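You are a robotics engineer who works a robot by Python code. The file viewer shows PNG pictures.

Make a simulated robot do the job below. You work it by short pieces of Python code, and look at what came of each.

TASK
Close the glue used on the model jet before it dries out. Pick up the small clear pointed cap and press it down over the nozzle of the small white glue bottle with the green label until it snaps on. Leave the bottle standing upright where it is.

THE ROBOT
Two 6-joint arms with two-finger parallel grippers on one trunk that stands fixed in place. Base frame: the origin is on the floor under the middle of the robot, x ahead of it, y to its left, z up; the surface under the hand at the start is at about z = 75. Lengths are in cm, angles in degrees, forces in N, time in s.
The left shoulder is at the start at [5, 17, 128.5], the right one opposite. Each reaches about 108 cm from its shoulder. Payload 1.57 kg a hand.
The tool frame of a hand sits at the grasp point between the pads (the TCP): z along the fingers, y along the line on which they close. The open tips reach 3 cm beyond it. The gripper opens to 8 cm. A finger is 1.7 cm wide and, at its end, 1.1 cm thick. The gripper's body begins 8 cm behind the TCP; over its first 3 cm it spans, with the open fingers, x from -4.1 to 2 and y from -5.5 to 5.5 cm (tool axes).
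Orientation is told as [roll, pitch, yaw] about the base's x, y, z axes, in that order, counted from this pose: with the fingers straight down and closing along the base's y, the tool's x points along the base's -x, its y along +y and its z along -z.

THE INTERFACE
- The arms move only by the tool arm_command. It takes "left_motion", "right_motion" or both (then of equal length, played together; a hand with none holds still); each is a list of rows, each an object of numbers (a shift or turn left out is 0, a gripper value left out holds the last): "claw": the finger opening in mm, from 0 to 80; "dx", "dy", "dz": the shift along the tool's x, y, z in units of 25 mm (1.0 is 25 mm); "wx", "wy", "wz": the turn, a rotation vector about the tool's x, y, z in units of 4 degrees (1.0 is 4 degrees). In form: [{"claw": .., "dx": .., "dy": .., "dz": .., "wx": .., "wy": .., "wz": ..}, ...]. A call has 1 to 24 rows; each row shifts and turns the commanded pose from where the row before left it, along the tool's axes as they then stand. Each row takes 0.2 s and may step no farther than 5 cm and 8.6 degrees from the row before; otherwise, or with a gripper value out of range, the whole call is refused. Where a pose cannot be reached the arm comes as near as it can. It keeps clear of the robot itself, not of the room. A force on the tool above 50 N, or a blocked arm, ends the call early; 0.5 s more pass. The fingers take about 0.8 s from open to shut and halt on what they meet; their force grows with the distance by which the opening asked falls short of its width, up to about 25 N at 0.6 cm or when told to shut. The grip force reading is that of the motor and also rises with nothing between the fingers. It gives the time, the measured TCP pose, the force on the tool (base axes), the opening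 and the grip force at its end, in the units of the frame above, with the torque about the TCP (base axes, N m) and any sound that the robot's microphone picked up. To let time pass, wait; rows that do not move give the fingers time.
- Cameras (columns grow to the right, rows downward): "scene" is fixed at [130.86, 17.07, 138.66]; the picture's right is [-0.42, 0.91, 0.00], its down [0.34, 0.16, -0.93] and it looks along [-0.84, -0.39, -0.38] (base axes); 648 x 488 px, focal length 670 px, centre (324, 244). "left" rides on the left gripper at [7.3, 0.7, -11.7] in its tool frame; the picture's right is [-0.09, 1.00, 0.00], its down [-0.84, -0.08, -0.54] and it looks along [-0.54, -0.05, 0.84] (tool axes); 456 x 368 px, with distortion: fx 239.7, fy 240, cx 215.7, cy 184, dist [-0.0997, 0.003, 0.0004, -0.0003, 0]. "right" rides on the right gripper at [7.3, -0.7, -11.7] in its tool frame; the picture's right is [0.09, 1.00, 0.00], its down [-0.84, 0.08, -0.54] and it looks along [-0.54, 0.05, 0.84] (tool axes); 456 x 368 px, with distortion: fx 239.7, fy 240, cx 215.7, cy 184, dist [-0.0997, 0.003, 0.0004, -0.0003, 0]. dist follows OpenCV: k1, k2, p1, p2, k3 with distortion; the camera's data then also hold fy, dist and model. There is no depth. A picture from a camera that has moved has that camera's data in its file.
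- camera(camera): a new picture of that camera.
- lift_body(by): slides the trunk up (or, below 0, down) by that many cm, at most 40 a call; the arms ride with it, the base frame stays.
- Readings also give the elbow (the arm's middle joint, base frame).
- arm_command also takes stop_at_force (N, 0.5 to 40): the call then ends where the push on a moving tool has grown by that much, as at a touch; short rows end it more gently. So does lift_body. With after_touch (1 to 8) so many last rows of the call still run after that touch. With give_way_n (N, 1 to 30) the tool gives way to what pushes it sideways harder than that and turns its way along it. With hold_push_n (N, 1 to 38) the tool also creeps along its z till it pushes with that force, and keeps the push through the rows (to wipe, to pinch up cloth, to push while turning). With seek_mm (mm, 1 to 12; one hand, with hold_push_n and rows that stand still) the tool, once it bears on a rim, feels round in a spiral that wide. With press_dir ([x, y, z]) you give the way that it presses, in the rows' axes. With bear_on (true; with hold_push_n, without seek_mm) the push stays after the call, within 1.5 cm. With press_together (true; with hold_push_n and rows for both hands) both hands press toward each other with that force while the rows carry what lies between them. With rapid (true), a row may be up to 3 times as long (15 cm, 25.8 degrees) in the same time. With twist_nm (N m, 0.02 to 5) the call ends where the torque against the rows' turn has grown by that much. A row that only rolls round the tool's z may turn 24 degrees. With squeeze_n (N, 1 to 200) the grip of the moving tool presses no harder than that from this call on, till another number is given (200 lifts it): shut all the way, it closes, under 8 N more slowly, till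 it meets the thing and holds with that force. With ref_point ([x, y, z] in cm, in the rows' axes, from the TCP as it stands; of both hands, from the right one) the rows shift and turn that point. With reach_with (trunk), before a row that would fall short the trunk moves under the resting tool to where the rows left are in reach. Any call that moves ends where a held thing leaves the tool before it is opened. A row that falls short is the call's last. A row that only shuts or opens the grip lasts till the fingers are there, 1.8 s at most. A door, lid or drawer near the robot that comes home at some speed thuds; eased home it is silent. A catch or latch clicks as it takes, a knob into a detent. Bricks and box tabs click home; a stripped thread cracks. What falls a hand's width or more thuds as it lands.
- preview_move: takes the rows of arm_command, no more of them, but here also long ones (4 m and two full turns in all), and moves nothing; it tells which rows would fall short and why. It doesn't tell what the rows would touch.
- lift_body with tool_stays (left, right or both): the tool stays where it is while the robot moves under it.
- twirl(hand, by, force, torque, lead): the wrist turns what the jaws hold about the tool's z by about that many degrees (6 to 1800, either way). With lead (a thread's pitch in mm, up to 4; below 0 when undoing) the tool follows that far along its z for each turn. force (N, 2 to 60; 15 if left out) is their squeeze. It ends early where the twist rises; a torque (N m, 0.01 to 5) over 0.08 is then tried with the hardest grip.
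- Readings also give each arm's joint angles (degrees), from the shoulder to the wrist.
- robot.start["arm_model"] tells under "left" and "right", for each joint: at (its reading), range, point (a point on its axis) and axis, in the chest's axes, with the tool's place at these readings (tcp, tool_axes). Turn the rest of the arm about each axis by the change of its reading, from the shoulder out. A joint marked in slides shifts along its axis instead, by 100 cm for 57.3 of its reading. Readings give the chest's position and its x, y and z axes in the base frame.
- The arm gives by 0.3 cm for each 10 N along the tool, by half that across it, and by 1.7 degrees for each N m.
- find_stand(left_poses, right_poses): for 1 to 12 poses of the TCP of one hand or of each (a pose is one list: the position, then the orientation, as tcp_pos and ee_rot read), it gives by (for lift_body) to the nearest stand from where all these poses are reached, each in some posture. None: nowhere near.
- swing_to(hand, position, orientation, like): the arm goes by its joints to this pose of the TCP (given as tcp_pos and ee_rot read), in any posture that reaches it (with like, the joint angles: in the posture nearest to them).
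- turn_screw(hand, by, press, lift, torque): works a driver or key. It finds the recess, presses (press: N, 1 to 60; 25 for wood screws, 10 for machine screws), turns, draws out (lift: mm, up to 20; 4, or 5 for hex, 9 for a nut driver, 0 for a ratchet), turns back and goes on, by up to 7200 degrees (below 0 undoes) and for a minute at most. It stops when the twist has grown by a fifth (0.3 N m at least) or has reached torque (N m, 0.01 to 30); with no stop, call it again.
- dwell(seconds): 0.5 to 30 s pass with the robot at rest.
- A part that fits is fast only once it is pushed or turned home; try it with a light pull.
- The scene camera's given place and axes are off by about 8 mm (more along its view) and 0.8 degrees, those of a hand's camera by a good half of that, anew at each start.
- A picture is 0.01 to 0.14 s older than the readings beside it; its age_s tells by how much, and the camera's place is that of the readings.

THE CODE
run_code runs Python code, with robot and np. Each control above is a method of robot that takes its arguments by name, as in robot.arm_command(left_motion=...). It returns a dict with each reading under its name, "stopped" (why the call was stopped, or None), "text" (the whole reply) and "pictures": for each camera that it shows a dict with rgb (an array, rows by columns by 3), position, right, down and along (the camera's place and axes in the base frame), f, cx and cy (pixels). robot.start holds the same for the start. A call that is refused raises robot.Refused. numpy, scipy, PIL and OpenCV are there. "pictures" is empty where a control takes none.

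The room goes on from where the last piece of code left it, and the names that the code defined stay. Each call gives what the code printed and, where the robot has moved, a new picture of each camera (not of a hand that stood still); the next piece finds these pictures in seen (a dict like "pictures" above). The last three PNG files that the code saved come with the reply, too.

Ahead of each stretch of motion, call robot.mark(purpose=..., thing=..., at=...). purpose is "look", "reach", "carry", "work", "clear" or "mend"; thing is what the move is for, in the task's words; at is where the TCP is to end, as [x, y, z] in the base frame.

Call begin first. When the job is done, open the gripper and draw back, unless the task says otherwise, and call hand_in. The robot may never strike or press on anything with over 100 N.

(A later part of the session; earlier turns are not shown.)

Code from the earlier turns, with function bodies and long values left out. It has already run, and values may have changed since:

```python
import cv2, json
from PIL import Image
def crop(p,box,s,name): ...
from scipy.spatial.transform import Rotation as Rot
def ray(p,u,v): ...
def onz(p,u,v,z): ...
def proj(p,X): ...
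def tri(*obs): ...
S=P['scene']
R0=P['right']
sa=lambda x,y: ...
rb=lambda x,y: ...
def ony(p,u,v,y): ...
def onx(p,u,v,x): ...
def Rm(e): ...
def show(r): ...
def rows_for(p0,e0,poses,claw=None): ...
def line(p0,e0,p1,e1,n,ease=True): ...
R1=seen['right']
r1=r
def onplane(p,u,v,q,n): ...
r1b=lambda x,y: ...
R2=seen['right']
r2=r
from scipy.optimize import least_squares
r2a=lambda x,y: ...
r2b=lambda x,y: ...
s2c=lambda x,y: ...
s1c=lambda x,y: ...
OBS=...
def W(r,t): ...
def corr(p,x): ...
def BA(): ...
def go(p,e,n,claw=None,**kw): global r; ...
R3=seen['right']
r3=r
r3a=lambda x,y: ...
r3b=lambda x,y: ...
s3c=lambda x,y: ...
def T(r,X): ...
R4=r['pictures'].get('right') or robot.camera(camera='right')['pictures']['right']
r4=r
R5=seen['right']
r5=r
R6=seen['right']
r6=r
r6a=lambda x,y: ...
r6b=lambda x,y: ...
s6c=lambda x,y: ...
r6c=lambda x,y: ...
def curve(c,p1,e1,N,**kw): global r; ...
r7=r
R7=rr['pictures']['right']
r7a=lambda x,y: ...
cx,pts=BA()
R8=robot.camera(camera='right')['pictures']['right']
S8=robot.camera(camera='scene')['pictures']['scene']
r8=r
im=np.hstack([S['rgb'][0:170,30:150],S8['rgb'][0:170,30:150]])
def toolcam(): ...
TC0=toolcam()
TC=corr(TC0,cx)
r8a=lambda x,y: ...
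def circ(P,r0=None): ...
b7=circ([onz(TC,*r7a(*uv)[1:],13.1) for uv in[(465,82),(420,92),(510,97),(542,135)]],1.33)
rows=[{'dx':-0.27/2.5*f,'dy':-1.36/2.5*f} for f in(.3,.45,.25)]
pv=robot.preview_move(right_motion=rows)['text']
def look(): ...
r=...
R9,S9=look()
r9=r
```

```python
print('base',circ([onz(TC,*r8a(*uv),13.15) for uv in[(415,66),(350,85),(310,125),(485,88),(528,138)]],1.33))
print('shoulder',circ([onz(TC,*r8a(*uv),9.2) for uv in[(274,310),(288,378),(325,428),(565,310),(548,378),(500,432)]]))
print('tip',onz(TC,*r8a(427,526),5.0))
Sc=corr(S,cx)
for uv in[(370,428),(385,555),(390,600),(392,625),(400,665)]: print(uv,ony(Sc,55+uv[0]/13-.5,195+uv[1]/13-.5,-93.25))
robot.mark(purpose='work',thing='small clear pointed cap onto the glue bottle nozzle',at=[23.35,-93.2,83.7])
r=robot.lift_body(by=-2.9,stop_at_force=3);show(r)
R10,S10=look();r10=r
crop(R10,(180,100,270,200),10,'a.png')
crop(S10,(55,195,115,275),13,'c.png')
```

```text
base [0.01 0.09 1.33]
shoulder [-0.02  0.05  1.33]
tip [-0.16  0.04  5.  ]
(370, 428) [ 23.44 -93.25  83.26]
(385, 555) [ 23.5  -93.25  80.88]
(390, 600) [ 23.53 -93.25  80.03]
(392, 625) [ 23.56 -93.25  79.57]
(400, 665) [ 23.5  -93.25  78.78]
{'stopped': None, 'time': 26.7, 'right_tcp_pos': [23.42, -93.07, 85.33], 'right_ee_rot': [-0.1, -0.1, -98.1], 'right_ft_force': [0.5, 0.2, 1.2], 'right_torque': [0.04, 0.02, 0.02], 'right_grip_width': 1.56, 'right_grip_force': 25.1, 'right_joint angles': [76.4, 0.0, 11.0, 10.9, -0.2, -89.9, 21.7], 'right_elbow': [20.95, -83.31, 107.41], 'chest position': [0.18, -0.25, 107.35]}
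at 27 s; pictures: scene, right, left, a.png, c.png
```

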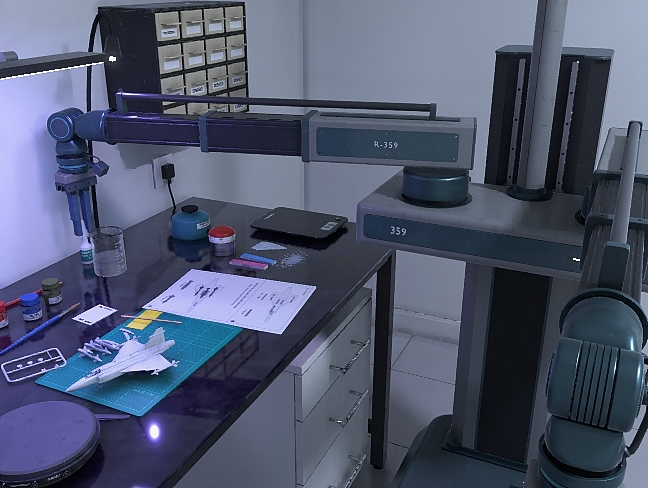

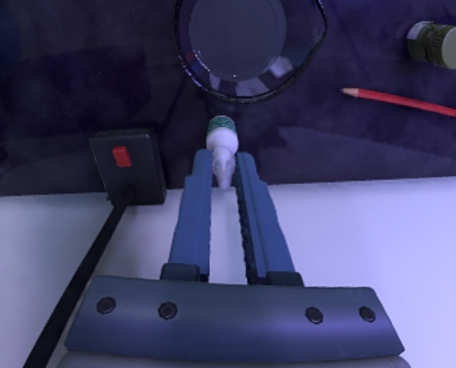

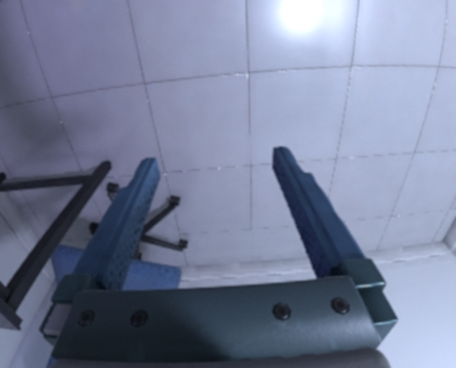

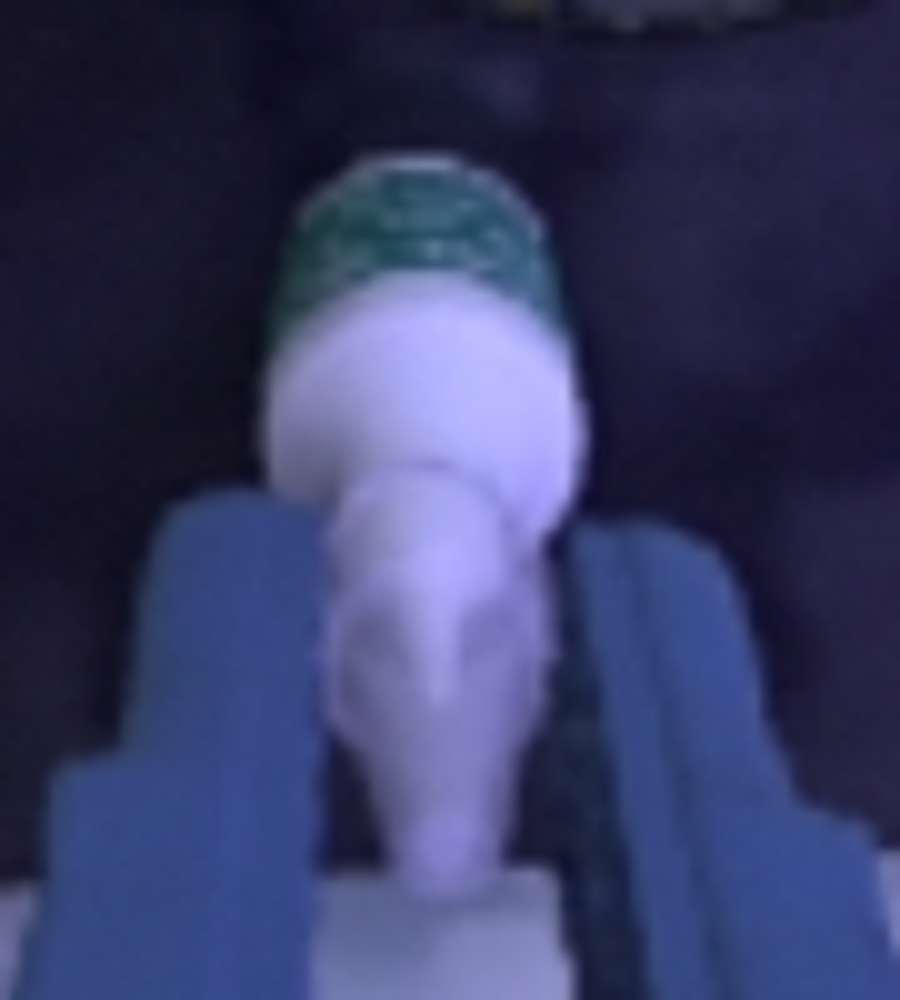

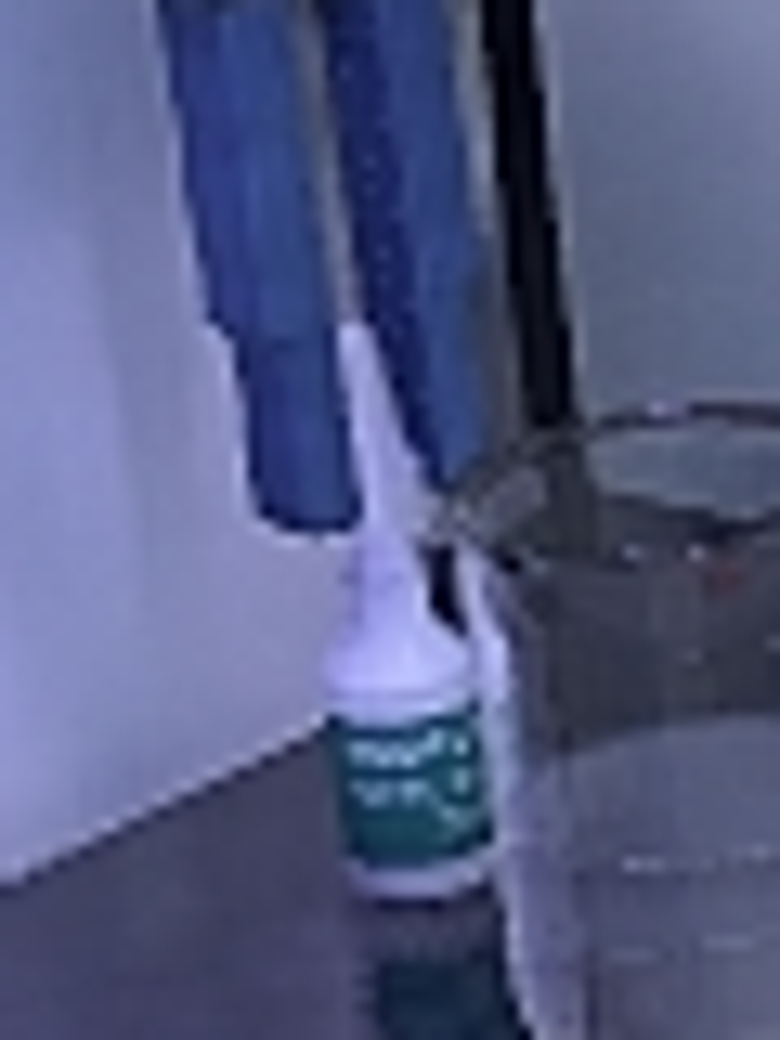

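```python
print('base',circ([onz(TC,*r8a(*uv),10.26) for uv in[(415,149),(345,168),(297,212),(495,172),(540,222)]],1.33))
print('shoulder',onz(TC,*r8a(259,440),6.3),onz(TC,*r8a(588,440),6.3))
print('tip',onz(TC,*r8a(438,697),2.1))
def shifted(d):
    c=dict(TC);c['position']=TC['position']+np.array(d);return c
print('tip tri',tri((shifted([0,0,-2.89]),*r8a(427,526)),(TC,*r8a(438,697))))
OBS['noz']+= [(R9,*r8a(427,526)),(R10,*r8a(438,697))]
cx2,pts2=BA()
print(T(r10,pts2['noz']),T(r9,pts2['noz']))
# averaged pictures, contrast stretched
def avg(cam,n=6): return np.mean([robot.camera(camera=cam)['pictures'][cam]['rgb'].astype(float) for _ in range(n)],0)
def enh(a,box,s,name,lo=None,hi=None):
    g=a[box[1]:box[3],box[0]:box[2]].mean(2);g=cv2.resize(g,None,fx=s,fy=s,interpolation=cv2.INTER_CUBIC)
    lo=g.min() if lo is None else lo;hi=g.max() if hi is None else hi
    Image.fromarray(np.clip((g-lo)/(hi-lo)*255,0,255).astype('uint8')).save(name)
A10=avg('right');SA10=avg('scene')
enh(A10,(195,110,255,195),13,'a.png',lo=70)
enh(SA10,(70,210,105,268),18,'c.png',lo=110)
```

```text
base [-0.04  0.04  1.33]
shoulder [-0.11 -1.3   6.3 ] [0.14 1.36 6.3 ]
tip [-0.08  0.04  2.1 ]
tip tri (array([-0.54,  0.11,  2.96]), array([0., 0.]))
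cam [-0.45 -0.08 -0.11  0.81  0.03  0.01  0.4  -0.22  1.17  0.01 -0.13 -0.65] sd [0.05 0.07 0.11 0.11 0.12 0.1  0.48 0.48 0.86 0.21 0.21 0.35] rms 0.6600393258810362
c1 [ 38.88 -75.68  74.87] [0.05 0.06 0.14] [ 0.   0.3 -0.1 -0.2  0.1  0.1  0.6  0.1 -0.3  0.1 -0.1 -0.2]
c2 [ 39.23 -70.56  74.98] [0.06 0.09 0.17] [ 0.  -0.4 -0.3  0.3  0.1  0.2  0.2  0.4 -0.3 -0.7]
c3 [ 46.24 -71.14  74.86] [0.08 0.08 0.15] [ 0.1 -0.1 -0.3 -0.3  0.1 -0.1  0.2  0.4  0.2 -0.3]
c4 [ 45.92 -76.29  74.86] [0.07 0.07 0.16] [-0.2  0.4 -0.7 -0.2 -0.1  0.   0.1 -0.4]
red [ 39.68 -74.61  74.87] [0.05 0.06 0.14] [ 0.4  0.4 -0.3 -0.1  0.2 -0.1  0.5  0.6 -0.5 -0.   0.3 -0.1]
dot [ 35.74 -65.31  75.47] [0.04 0.07 0.17] [-0.1 -0.2 -0.4 -0.1  0.3  0.2  0.3  0.8 -0.2 -0.5]
y1 [ 43.81 -60.85  75.18] [0.07 0.06 0.17] [-0.3 -0.  -0.1  0.2 -0.2 -0.2]
y2 [ 44.21 -64.34  75.21] [0.07 0.06 0.16] [ 0.   0.  -0.5  0.1  0.4  0.2 -0.3  0. ]
pick [ 41.5  -67.86  75.48] [0.06 0.08 0.17] [-0.3 -0.3 -1.1 -0.2  0.5 -0.1  0.1 -0.1]
brush [ 40.78 -78.87  75.36] [0.06 0.07 0.15] [ 0.1  0.1 -0.9 -0.5  0.4  0.6 -0.4 -0.4  0.5 -0.2]
captip [ 37.63 -67.02  78.63] [0.05 0.07 0.14] [ 0.3  0.  -0.2 -0.1  0.3  0.2  0.2  0.1 -0.2  0.1]
capbase [ 37.66 -67.08  74.81] [0.05 0.07 0.16] [-0.2 -0.1  0.7 -0.4  0.6  0.2  0.6  0.4 -0.4  0.1]
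switch [ 13.6  -95.15  76.58] [0.23 0.24 0.27] [-0.3  0.2  0.4  0.1 -0.5 -0.1]
capring [ 37.64 -67.07  75.98] [0.05 0.08 0.16] [-0.3 -0.2  0.2  1.2  0.4  0.2 -0.1 -0.2]
noz [ 23.44 -93.33  83.11] [0.05 0.1  0.19] [-0.   0.3 -1.2  0.   1.6  0.5  0.1 -0.9 -0.3  0.1]
neck [ 13.74 -98.65  76.43] [0.27 0.3  0.3 ] [-0.2 -0.2  0.7 -0.2 -0.5 -0. ]
[array([0.85, 0.33]), array([-0.27,  0.39]), array([0.47, 0.31]), array([-0.06, -0.12]), array([ 2.  , -0.12]), array([-0.28, -0.26]), array([-1.29, -0.54]), array([ 0.73, -0.54])]
[-0.25  0.06  2.22] [-0.13  0.13  5.11]
at 27 s; pictures: a.png, c.png
```

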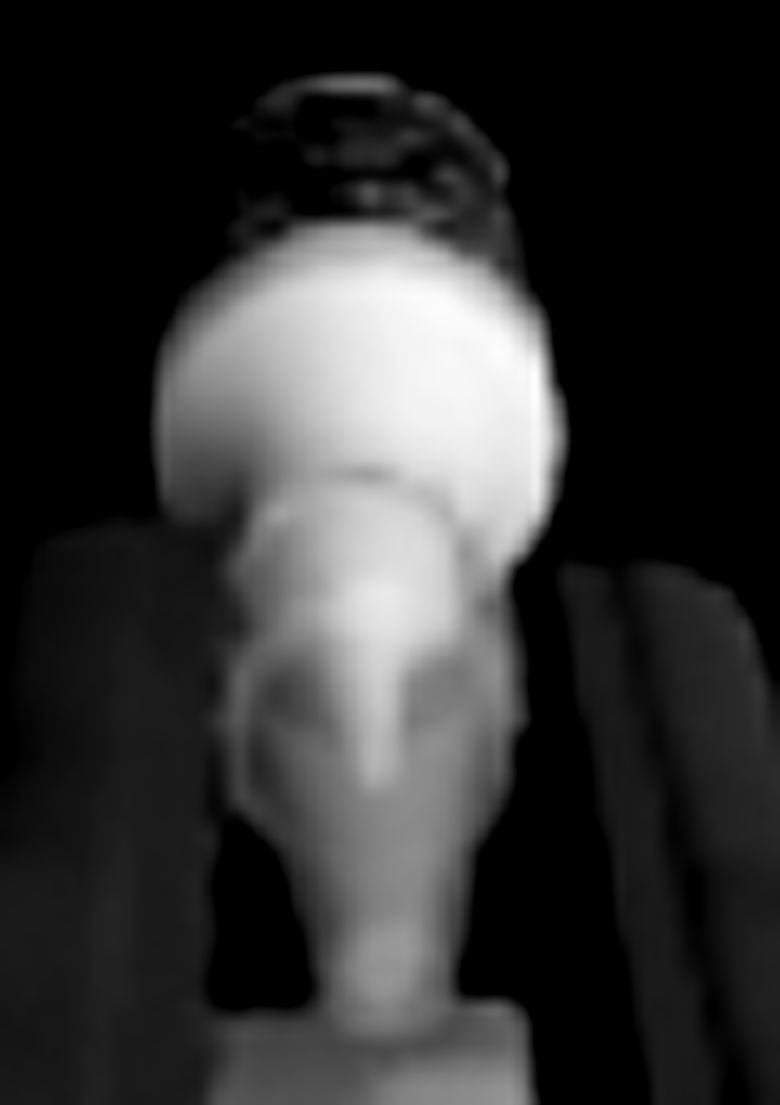

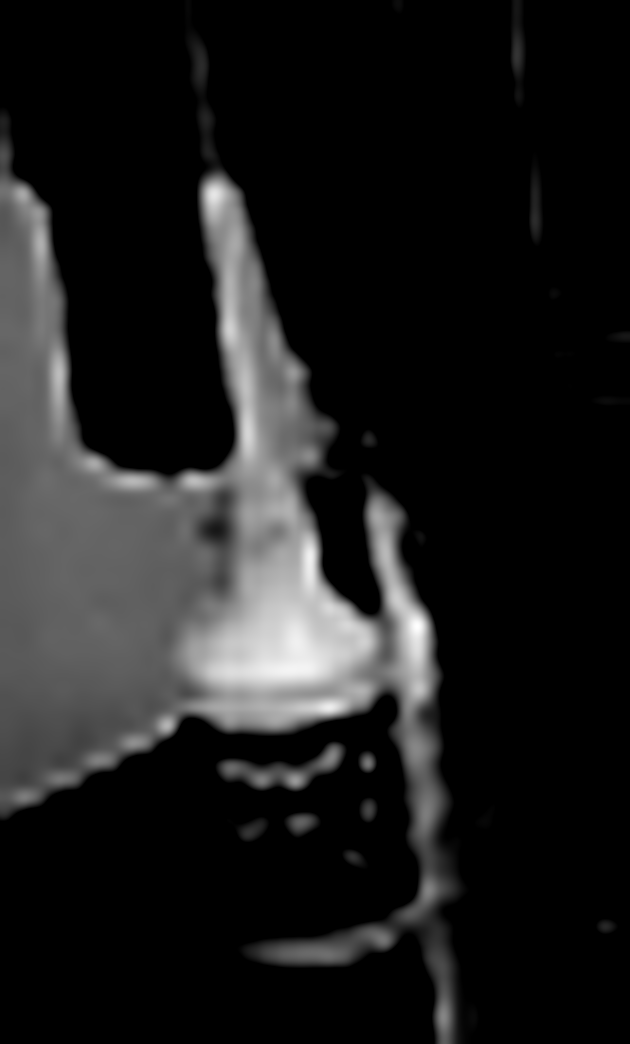

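```python
r=robot.lift_body(by=-1.9,stop_at_force=6);print(r['text'])
R11,S11=look();r11=r
crop(R11,(180,100,270,200),10,'a.png')
crop(S11,(55,195,115,275),13,'c.png')
```

```text
time: 28.5
left_tcp_pos: [79.35, 16.79, 83.65]
left_ee_rot: [0.1, 0.1, 0.0]
left_ft_force: [0.3, 1.1, -0.7]
left_torque: [-0.02, 0.0, -0.03]
left_grip_width: 8.04
left_grip_force: 0.0
left_joint angles: [-0.1, 0.0, 8.9, 10.8, 0.0, -90.1, 0.1]
left_elbow: [69.18, 16.77, 105.92]
right_tcp_pos: [23.37, -93.0, 83.6]
right_ee_rot: [-0.1, -0.1, -98.1]
right_ft_force: [0.1, -0.2, -0.4]
right_torque: [0.03, 0.0, 0.01]
right_grip_width: 1.56
right_grip_force: 25.2
right_joint angles: [76.4, 0.0, 10.9, 10.9, -0.2, -89.9, 21.7]
right_elbow: [21.06, -83.15, 105.72]
trunk travel left (down, up): [-56.3, 40.7]
chest position: [0.16, -0.03, 105.72]
chest axes: [[1.0, 0.0, -0.001], [0.0, 1.0, 0.0013], [0.001, -0.0013, 1.0]]
heard: snap
stopped: the force on the tool changed by as much as was asked; the commanded pose is now the measured one
at 29 s; pictures: scene, right, left, a.png, c.png
```

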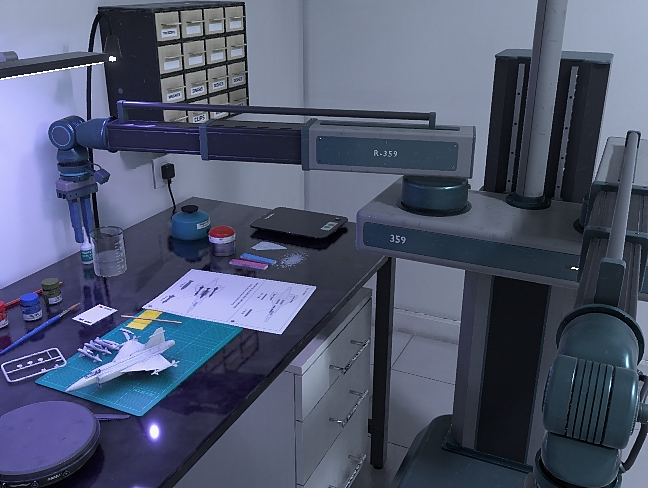

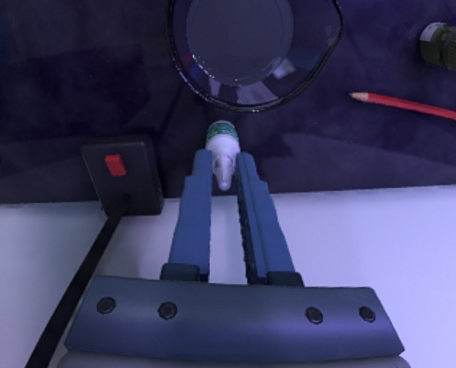

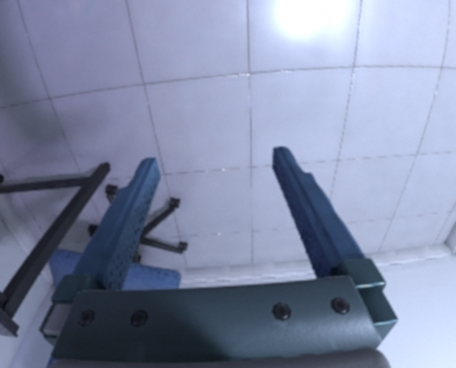

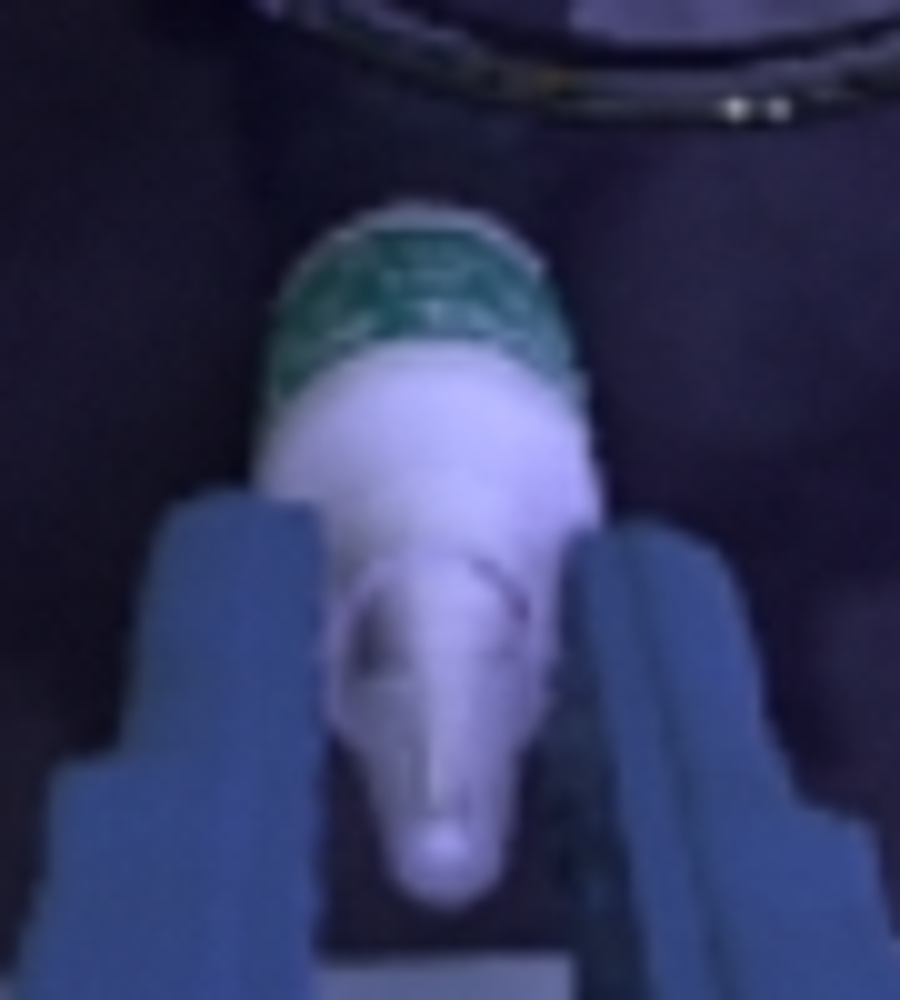

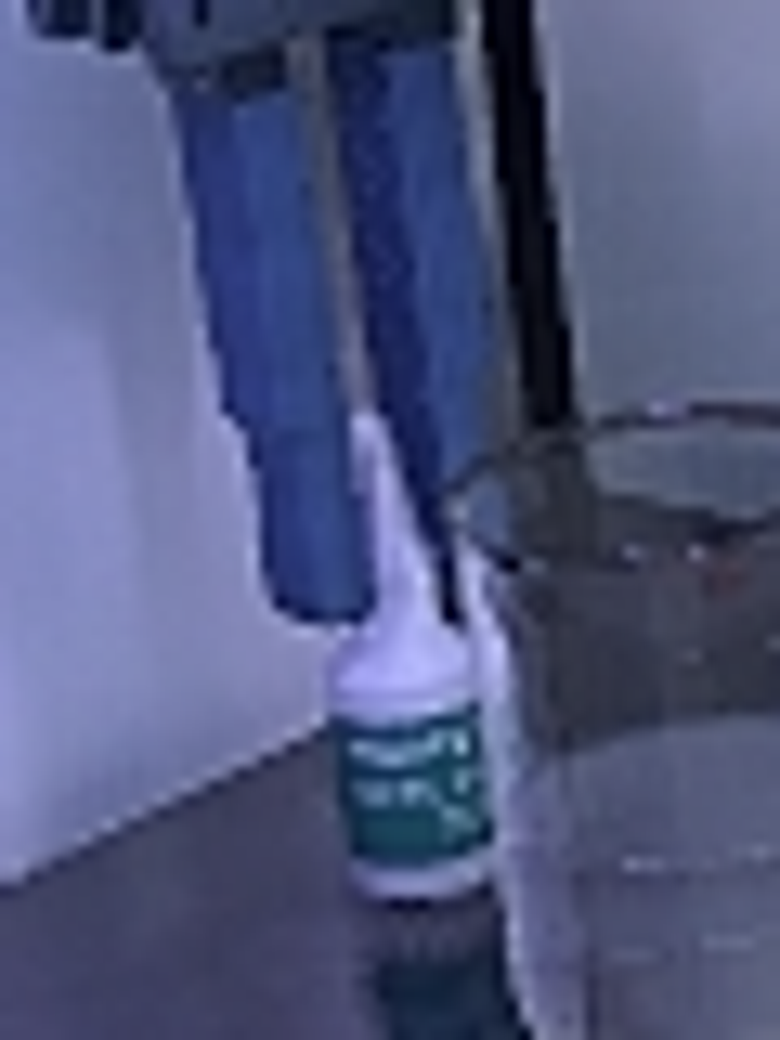

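```python
robot.mark(purpose='work',thing='small clear pointed cap, pressed home on the glue bottle',at=[23.37,-93.05,83.45])
r=robot.lift_body(by=-0.45,stop_at_force=14);show(r);print([l for l in r['text'].split('\n') if 'heard' in l or 'stopped' in l])
R12,S12=look();r12=r
crop(R12,(180,100,270,200),10,'a.png')
crop(S12,(55,195,115,275),13,'c.png')
```

```text
{'stopped': 'the force on the tool changed by as much as was asked; the commanded pose is now the measured one', 'time': 29.5, 'right_tcp_pos': [23.46, -93.04, 83.39], 'right_ee_rot': [-0.3, 0.1, -98.0], 'right_ft_force': [-0.5, 0.1, 2.9], 'right_torque': [0.06, -0.01, 0.01], 'right_grip_width': 1.56, 'right_grip_force': 24.4, 'right_joint angles': [76.4, 0.0, 11.0, 10.9, -0.1, -90.1, 21.6], 'right_elbow': [20.75, -83.32, 105.53], 'chest position': [0.05, -0.09, 105.52]}
['stopped: the force on the tool changed by as much as was asked; the commanded pose is now the measured one']
at 30 s; pictures: scene, a.png, c.png
```

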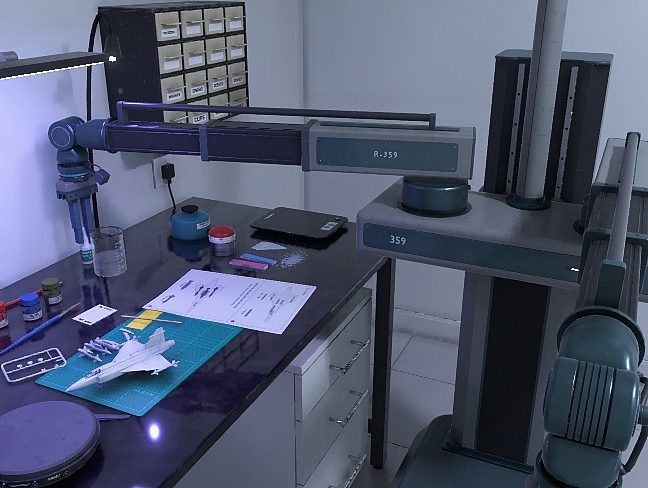

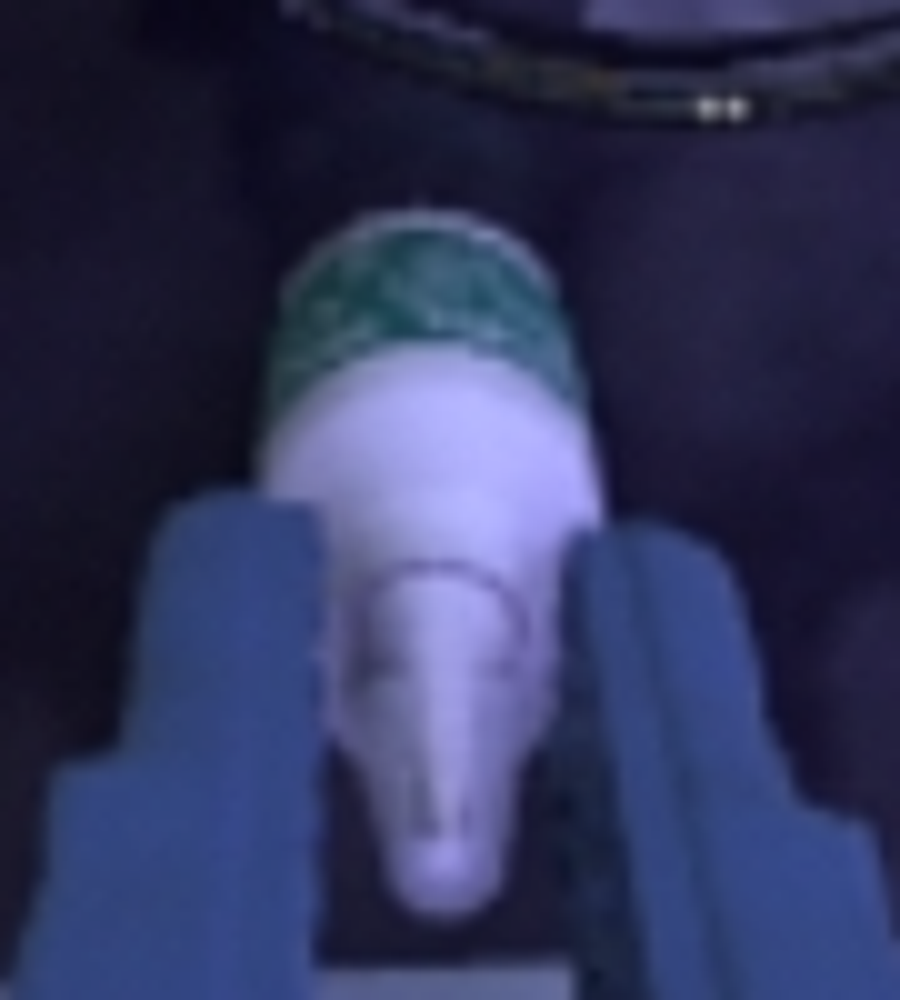

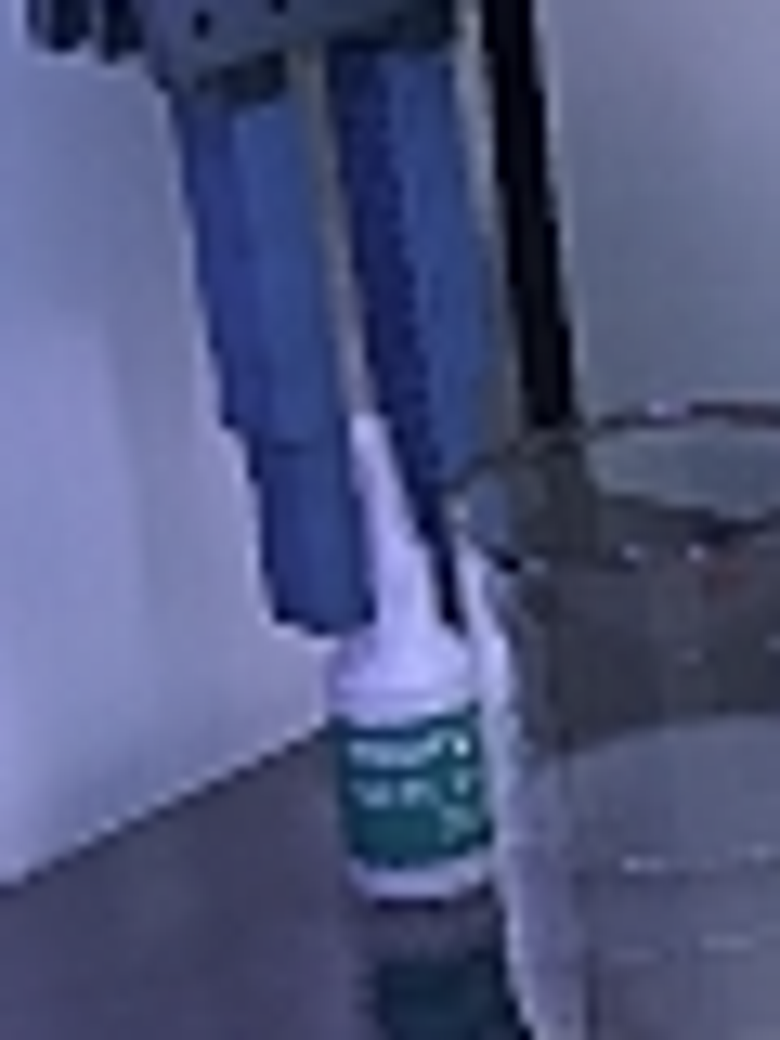

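```python
robot.mark(purpose='work',thing='small clear pointed cap, light pull to check it holds',at=[23.4,-93.05,84.0])
r=robot.lift_body(by=0.6);show(r);print([l for l in r['text'].split('\n') if 'heard' in l or 'stopped' in l])
R13,S13=look();r13=r
crop(np.hstack([R12['rgb'][100:200,190:260],R13['rgb'][100:200,190:260]]),(0,0,140,100),9,'a.png')
crop(np.hstack([S12['rgb'][205:285,65:110],S13['rgb'][205:285,65:110]]),(0,0,90,80),13,'c.png')
```

```text
{'stopped': None, 'time': 30.2, 'right_tcp_pos': [23.4, -93.18, 83.89], 'right_ee_rot': [-0.2, -0.1, -98.2], 'right_ft_force': [0.3, -0.1, 0.0], 'right_torque': [0.0, -0.01, -0.02], 'right_grip_width': 1.56, 'right_grip_force': 25.2, 'right_joint angles': [76.4, 0.0, 11.0, 10.9, -0.2, -89.9, 21.6], 'right_elbow': [21.15, -83.26, 106.31], 'chest position': [0.09, -0.07, 106.19]}
[]
at 30 s; pictures: scene, right, left, a.png, c.png
```

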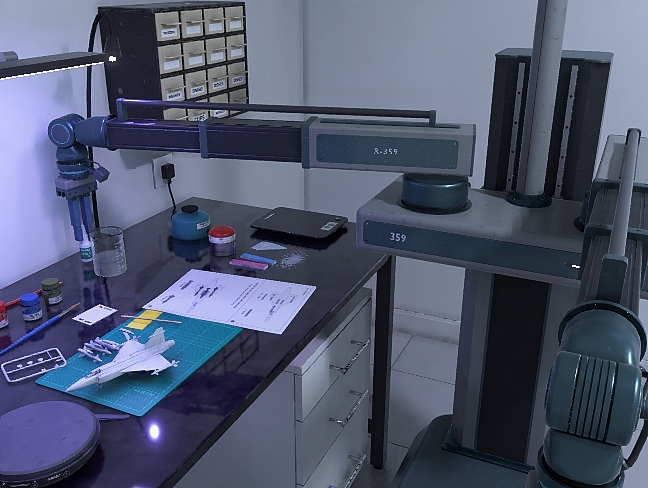

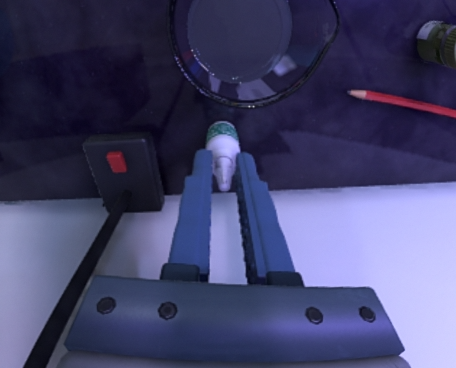

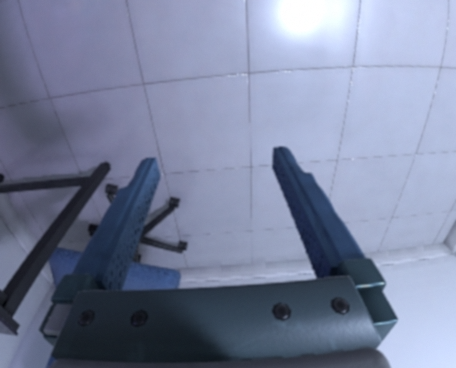

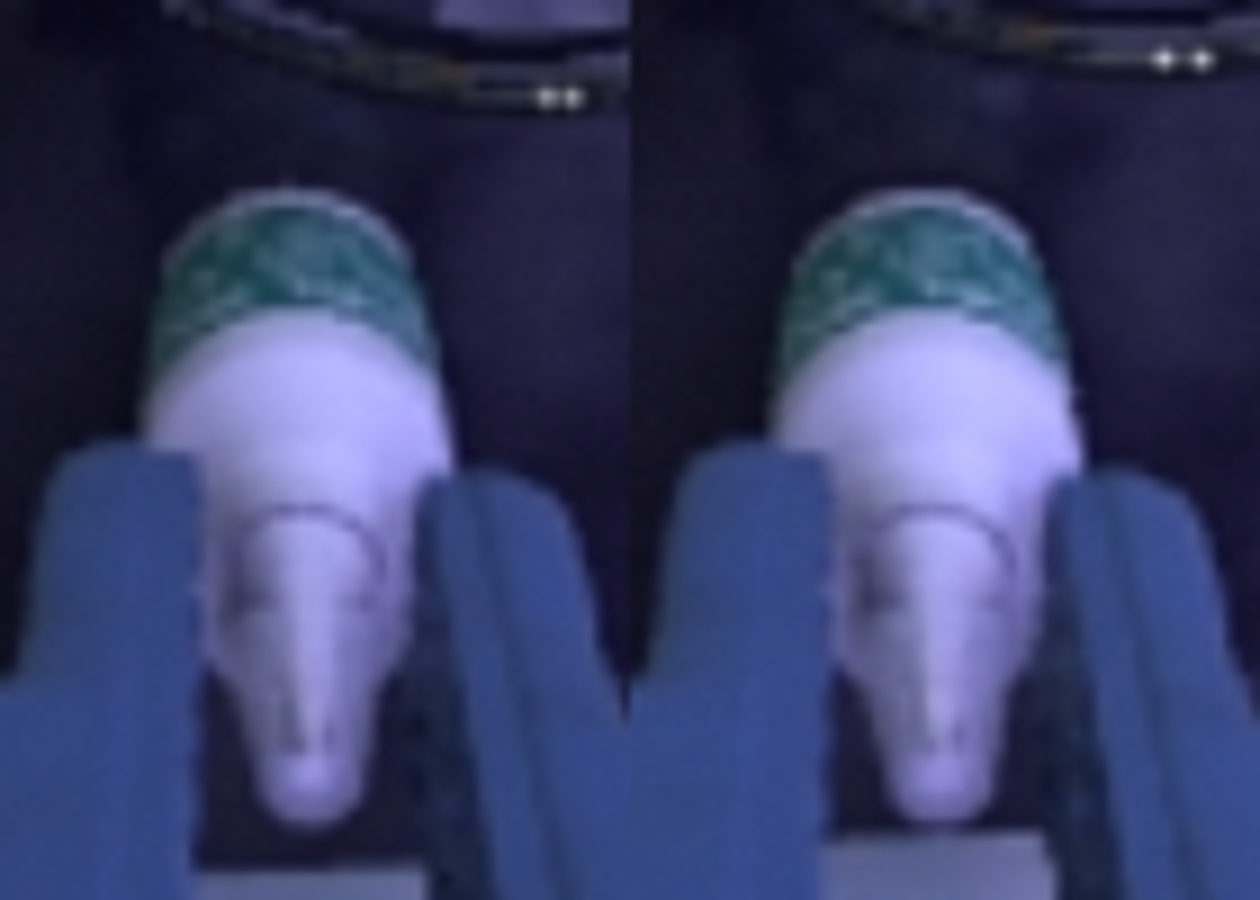

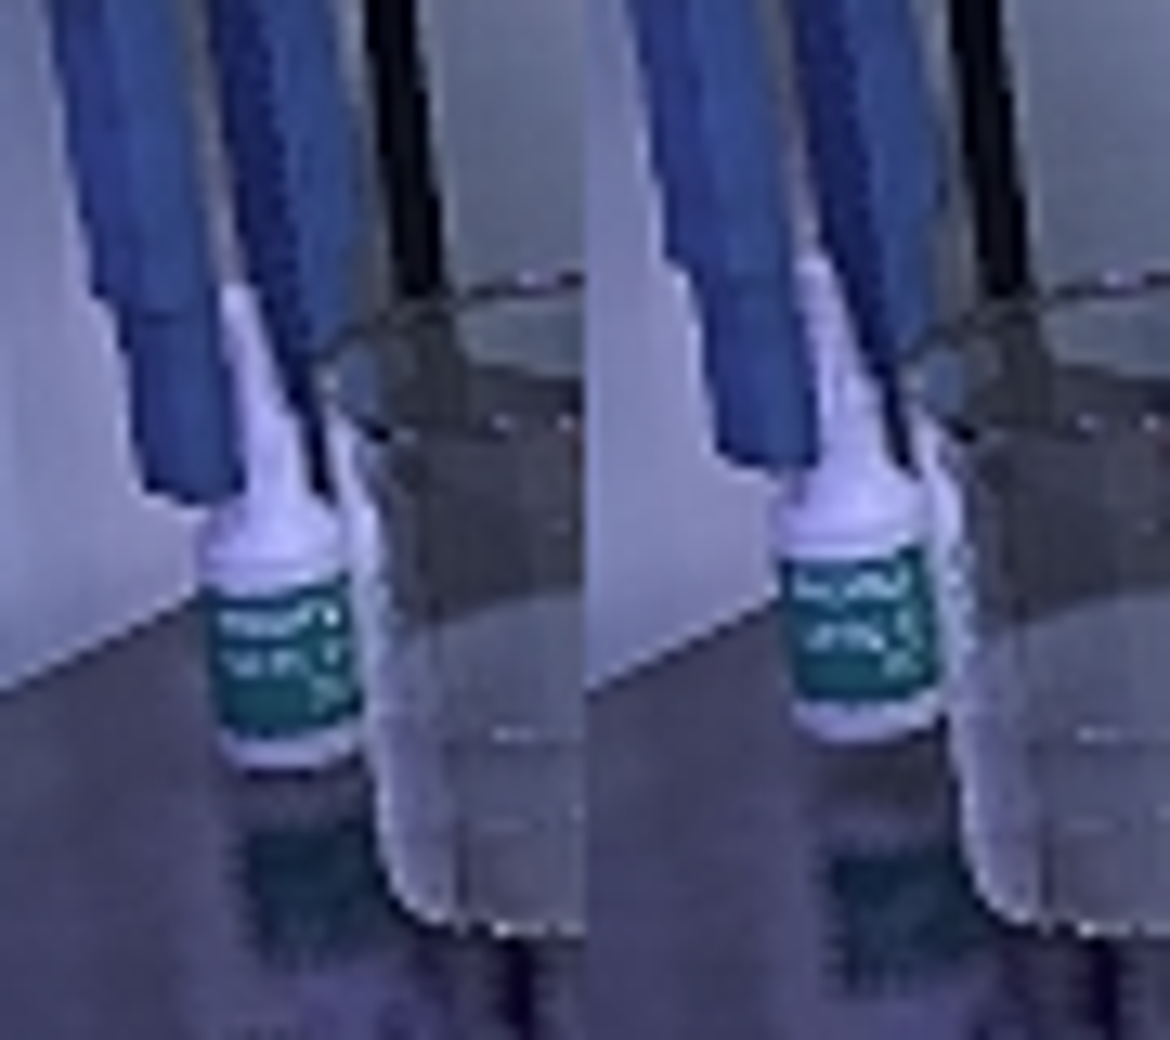

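```python
robot.mark(purpose='carry',thing='capped glue bottle, back down on its spot',at=[23.4,-93.1,83.4])
r=robot.lift_body(by=-0.62,stop_at_force=3);show(r)
if r['right_tcp_pos'][2]<83.6:
    robot.mark(purpose='clear',thing='capped glue bottle',at=[23.4,-93.1,88.7])
    r=robot.arm_command(right_motion=[{'claw':36}]);show(r);print([l for l in r['text'].split('\n') if 'heard' in l or 'stopped' in l])
R14,S14=look()
crop(R14,(180,100,270,200),10,'a.png')
crop(S14,(55,195,115,275),13,'c.png')
```

```text
{'stopped': None, 'time': 31.1, 'right_tcp_pos': [23.33, -93.24, 83.34], 'right_ee_rot': [-0.2, -0.1, -98.2], 'right_ft_force': [-0.2, -1.1, -1.1], 'right_torque': [-0.01, 0.01, 0.04], 'right_grip_width': 1.56, 'right_grip_force': 24.7, 'right_joint angles': [76.4, 0.0, 11.0, 10.9, -0.2, -89.9, 21.7], 'right_elbow': [20.93, -83.34, 105.57], 'chest position': [0.02, -0.14, 105.59]}
{'stopped': None, 'time': 32.1, 'right_tcp_pos': [23.29, -93.29, 83.36], 'right_ee_rot': [-0.3, 0.0, -98.2], 'right_ft_force': [0.3, -0.6, 0.0], 'right_mean force': [0.12, 0.42, -0.32], 'right_torque': [0.02, -0.02, 0.02], 'right_grip_width': 3.55, 'right_grip_force': 0.0, 'right_joint angles': [76.4, 0.0, 11.0, 10.9, -0.2, -90.0, 21.7], 'right_elbow': [21.19, -83.21, 105.58], "right joints allow a turn about the tool's z of": [150.0, -190.0], 'chest position': [0.02, -0.13, 105.6]}
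[]
at 32 s; pictures: scene, right, left, a.png, c.png
```

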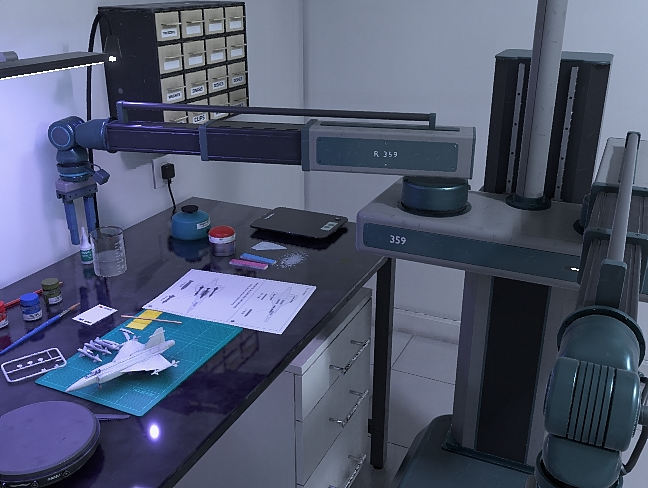

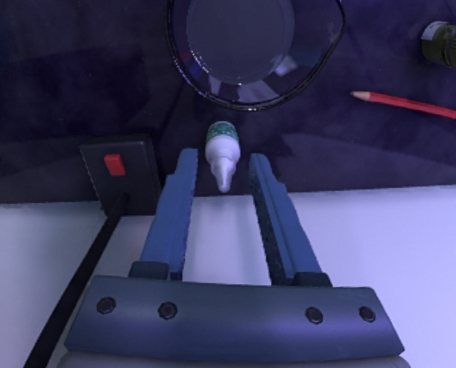

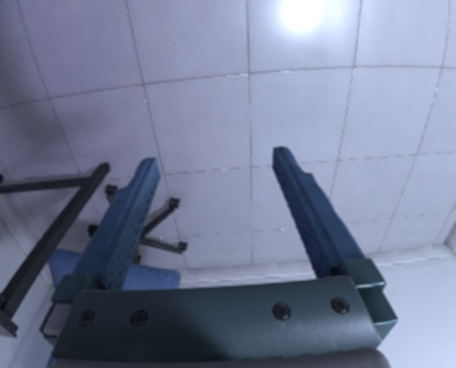

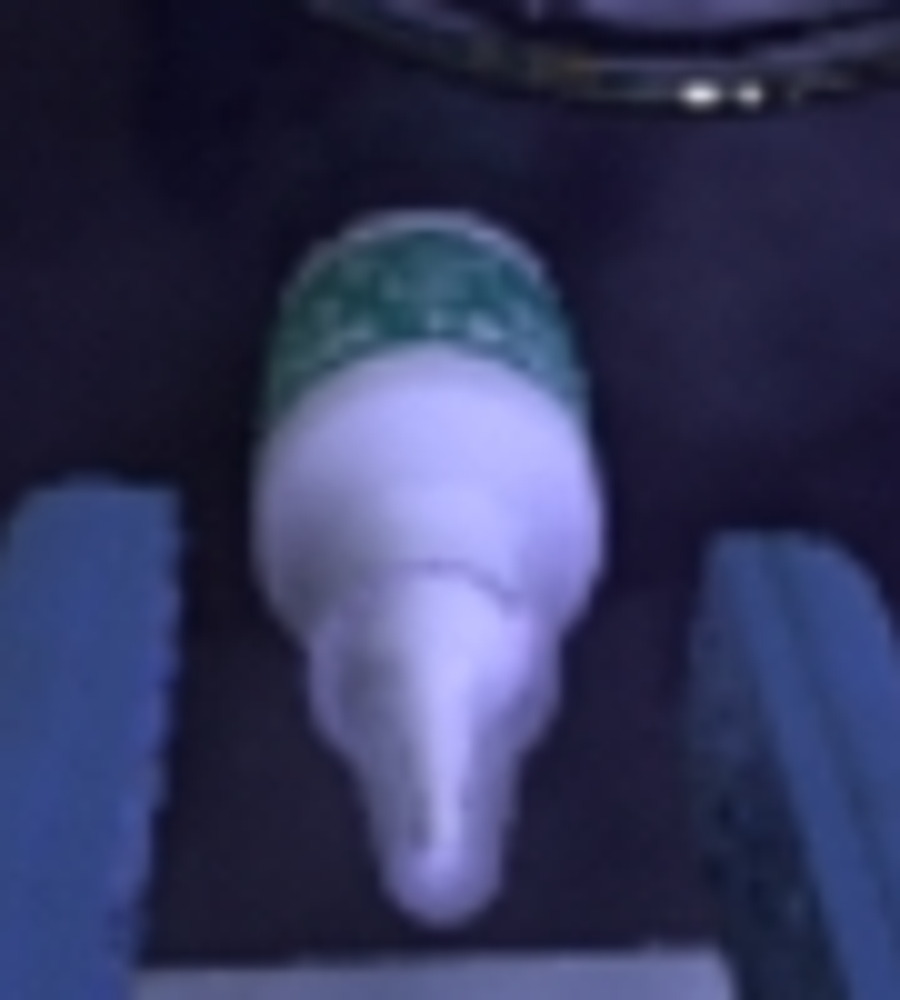

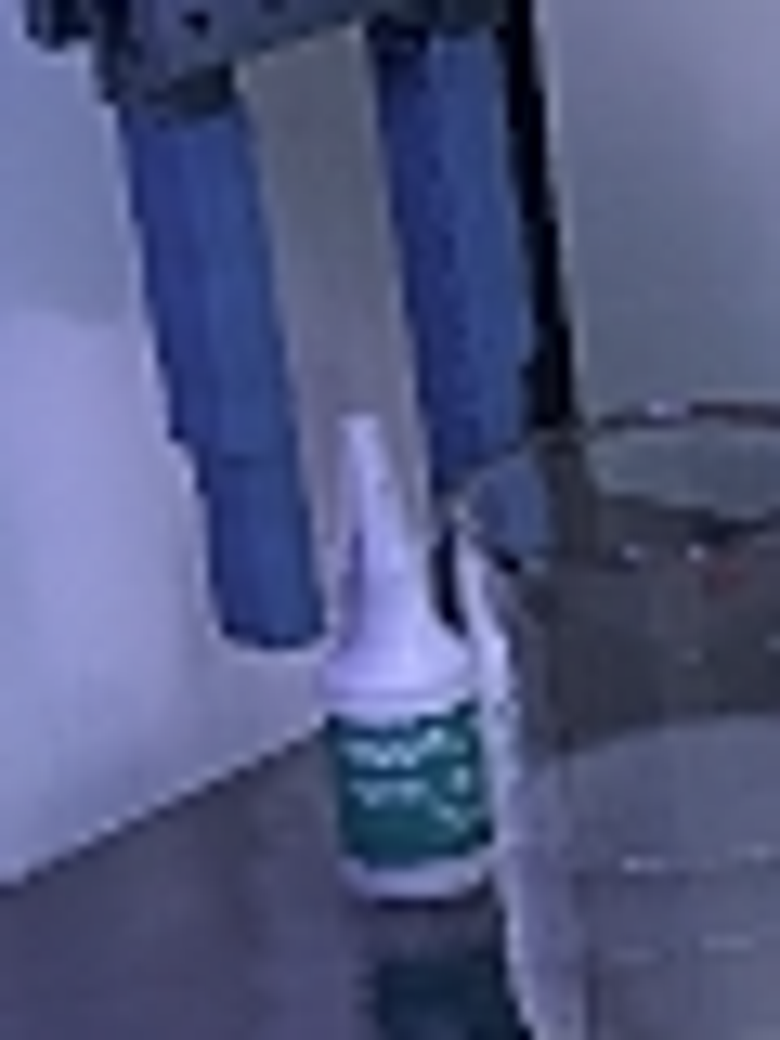

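```python
robot.mark(purpose='clear',thing='capped glue bottle',at=[27,-74,89.0])
r=robot.lift_body(by=5.7);show(r)
if r['stopped'] is None and r['right_tcp_pos'][2]>88.7:
    d=Rm([0,0,r['right_ee_rot'][2]]).T@np.array([27-r['right_tcp_pos'][0],-74-r['right_tcp_pos'][1],0])/2.5
    s=np.linspace(0,1,11);s=np.diff(s*s*(3-2*s))
    rows=[{'dx':float(d[0]*f),'dy':float(d[1]*f),'claw':36. if i<4 else 80.} for i,f in enumerate(s)]
    pv=robot.preview_move(right_motion=rows)['text'];print(pv)
    if 'every row' in pv:
        r=robot.arm_command(right_motion=rows);show(r);print([l for l in r['text'].split('\n') if 'heard' in l or 'stopped' in l])
R15,S15=look()
crop(np.hstack([S['rgb'][200:420,0:200],S15['rgb'][200:420,0:200]]),(0,0,400,220),3,'a.png')
crop(np.hstack([S['rgb'][205:285,65:110],S15['rgb'][205:285,65:110]]),(0,0,90,80),13,'c.png')
```

```text
{'stopped': None, 'time': 33.4, 'right_tcp_pos': [23.37, -93.1, 88.96], 'right_ee_rot': [-0.3, 0.0, -98.2], 'right_ft_force': [-1.0, 0.7, 0.3], 'right_torque': [0.0, -0.04, -0.01], 'right_grip_width': 3.55, 'right_grip_force': 0.0, 'right_joint angles': [76.4, 0.0, 11.0, 10.9, -0.2, -90.0, 21.7], 'right_elbow': [20.91, -83.11, 111.32], 'chest position': [0.09, -0.15, 111.1]}
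every row is in reach
{'stopped': None, 'time': 35.6, 'right_tcp_pos': [26.97, -73.94, 89.14], 'right_ee_rot': [-0.5, -0.2, -98.2], 'right_ft_force': [0.4, 0.3, -0.2], 'right_torque': [-0.02, 0.02, -0.01], 'right_grip_width': 8.0, 'right_grip_force': 0.0, 'right_joint angles': [68.8, 0.0, 6.1, 6.0, -0.4, -90.0, 29.2], 'right_elbow': [23.43, -64.7, 111.29], "right joints allow a turn about the tool's z of": [140.0, -200.0], 'chest position': [0.09, -0.11, 111.1]}
[]
at 36 s; pictures: scene, right, left, a.png, c.png
```

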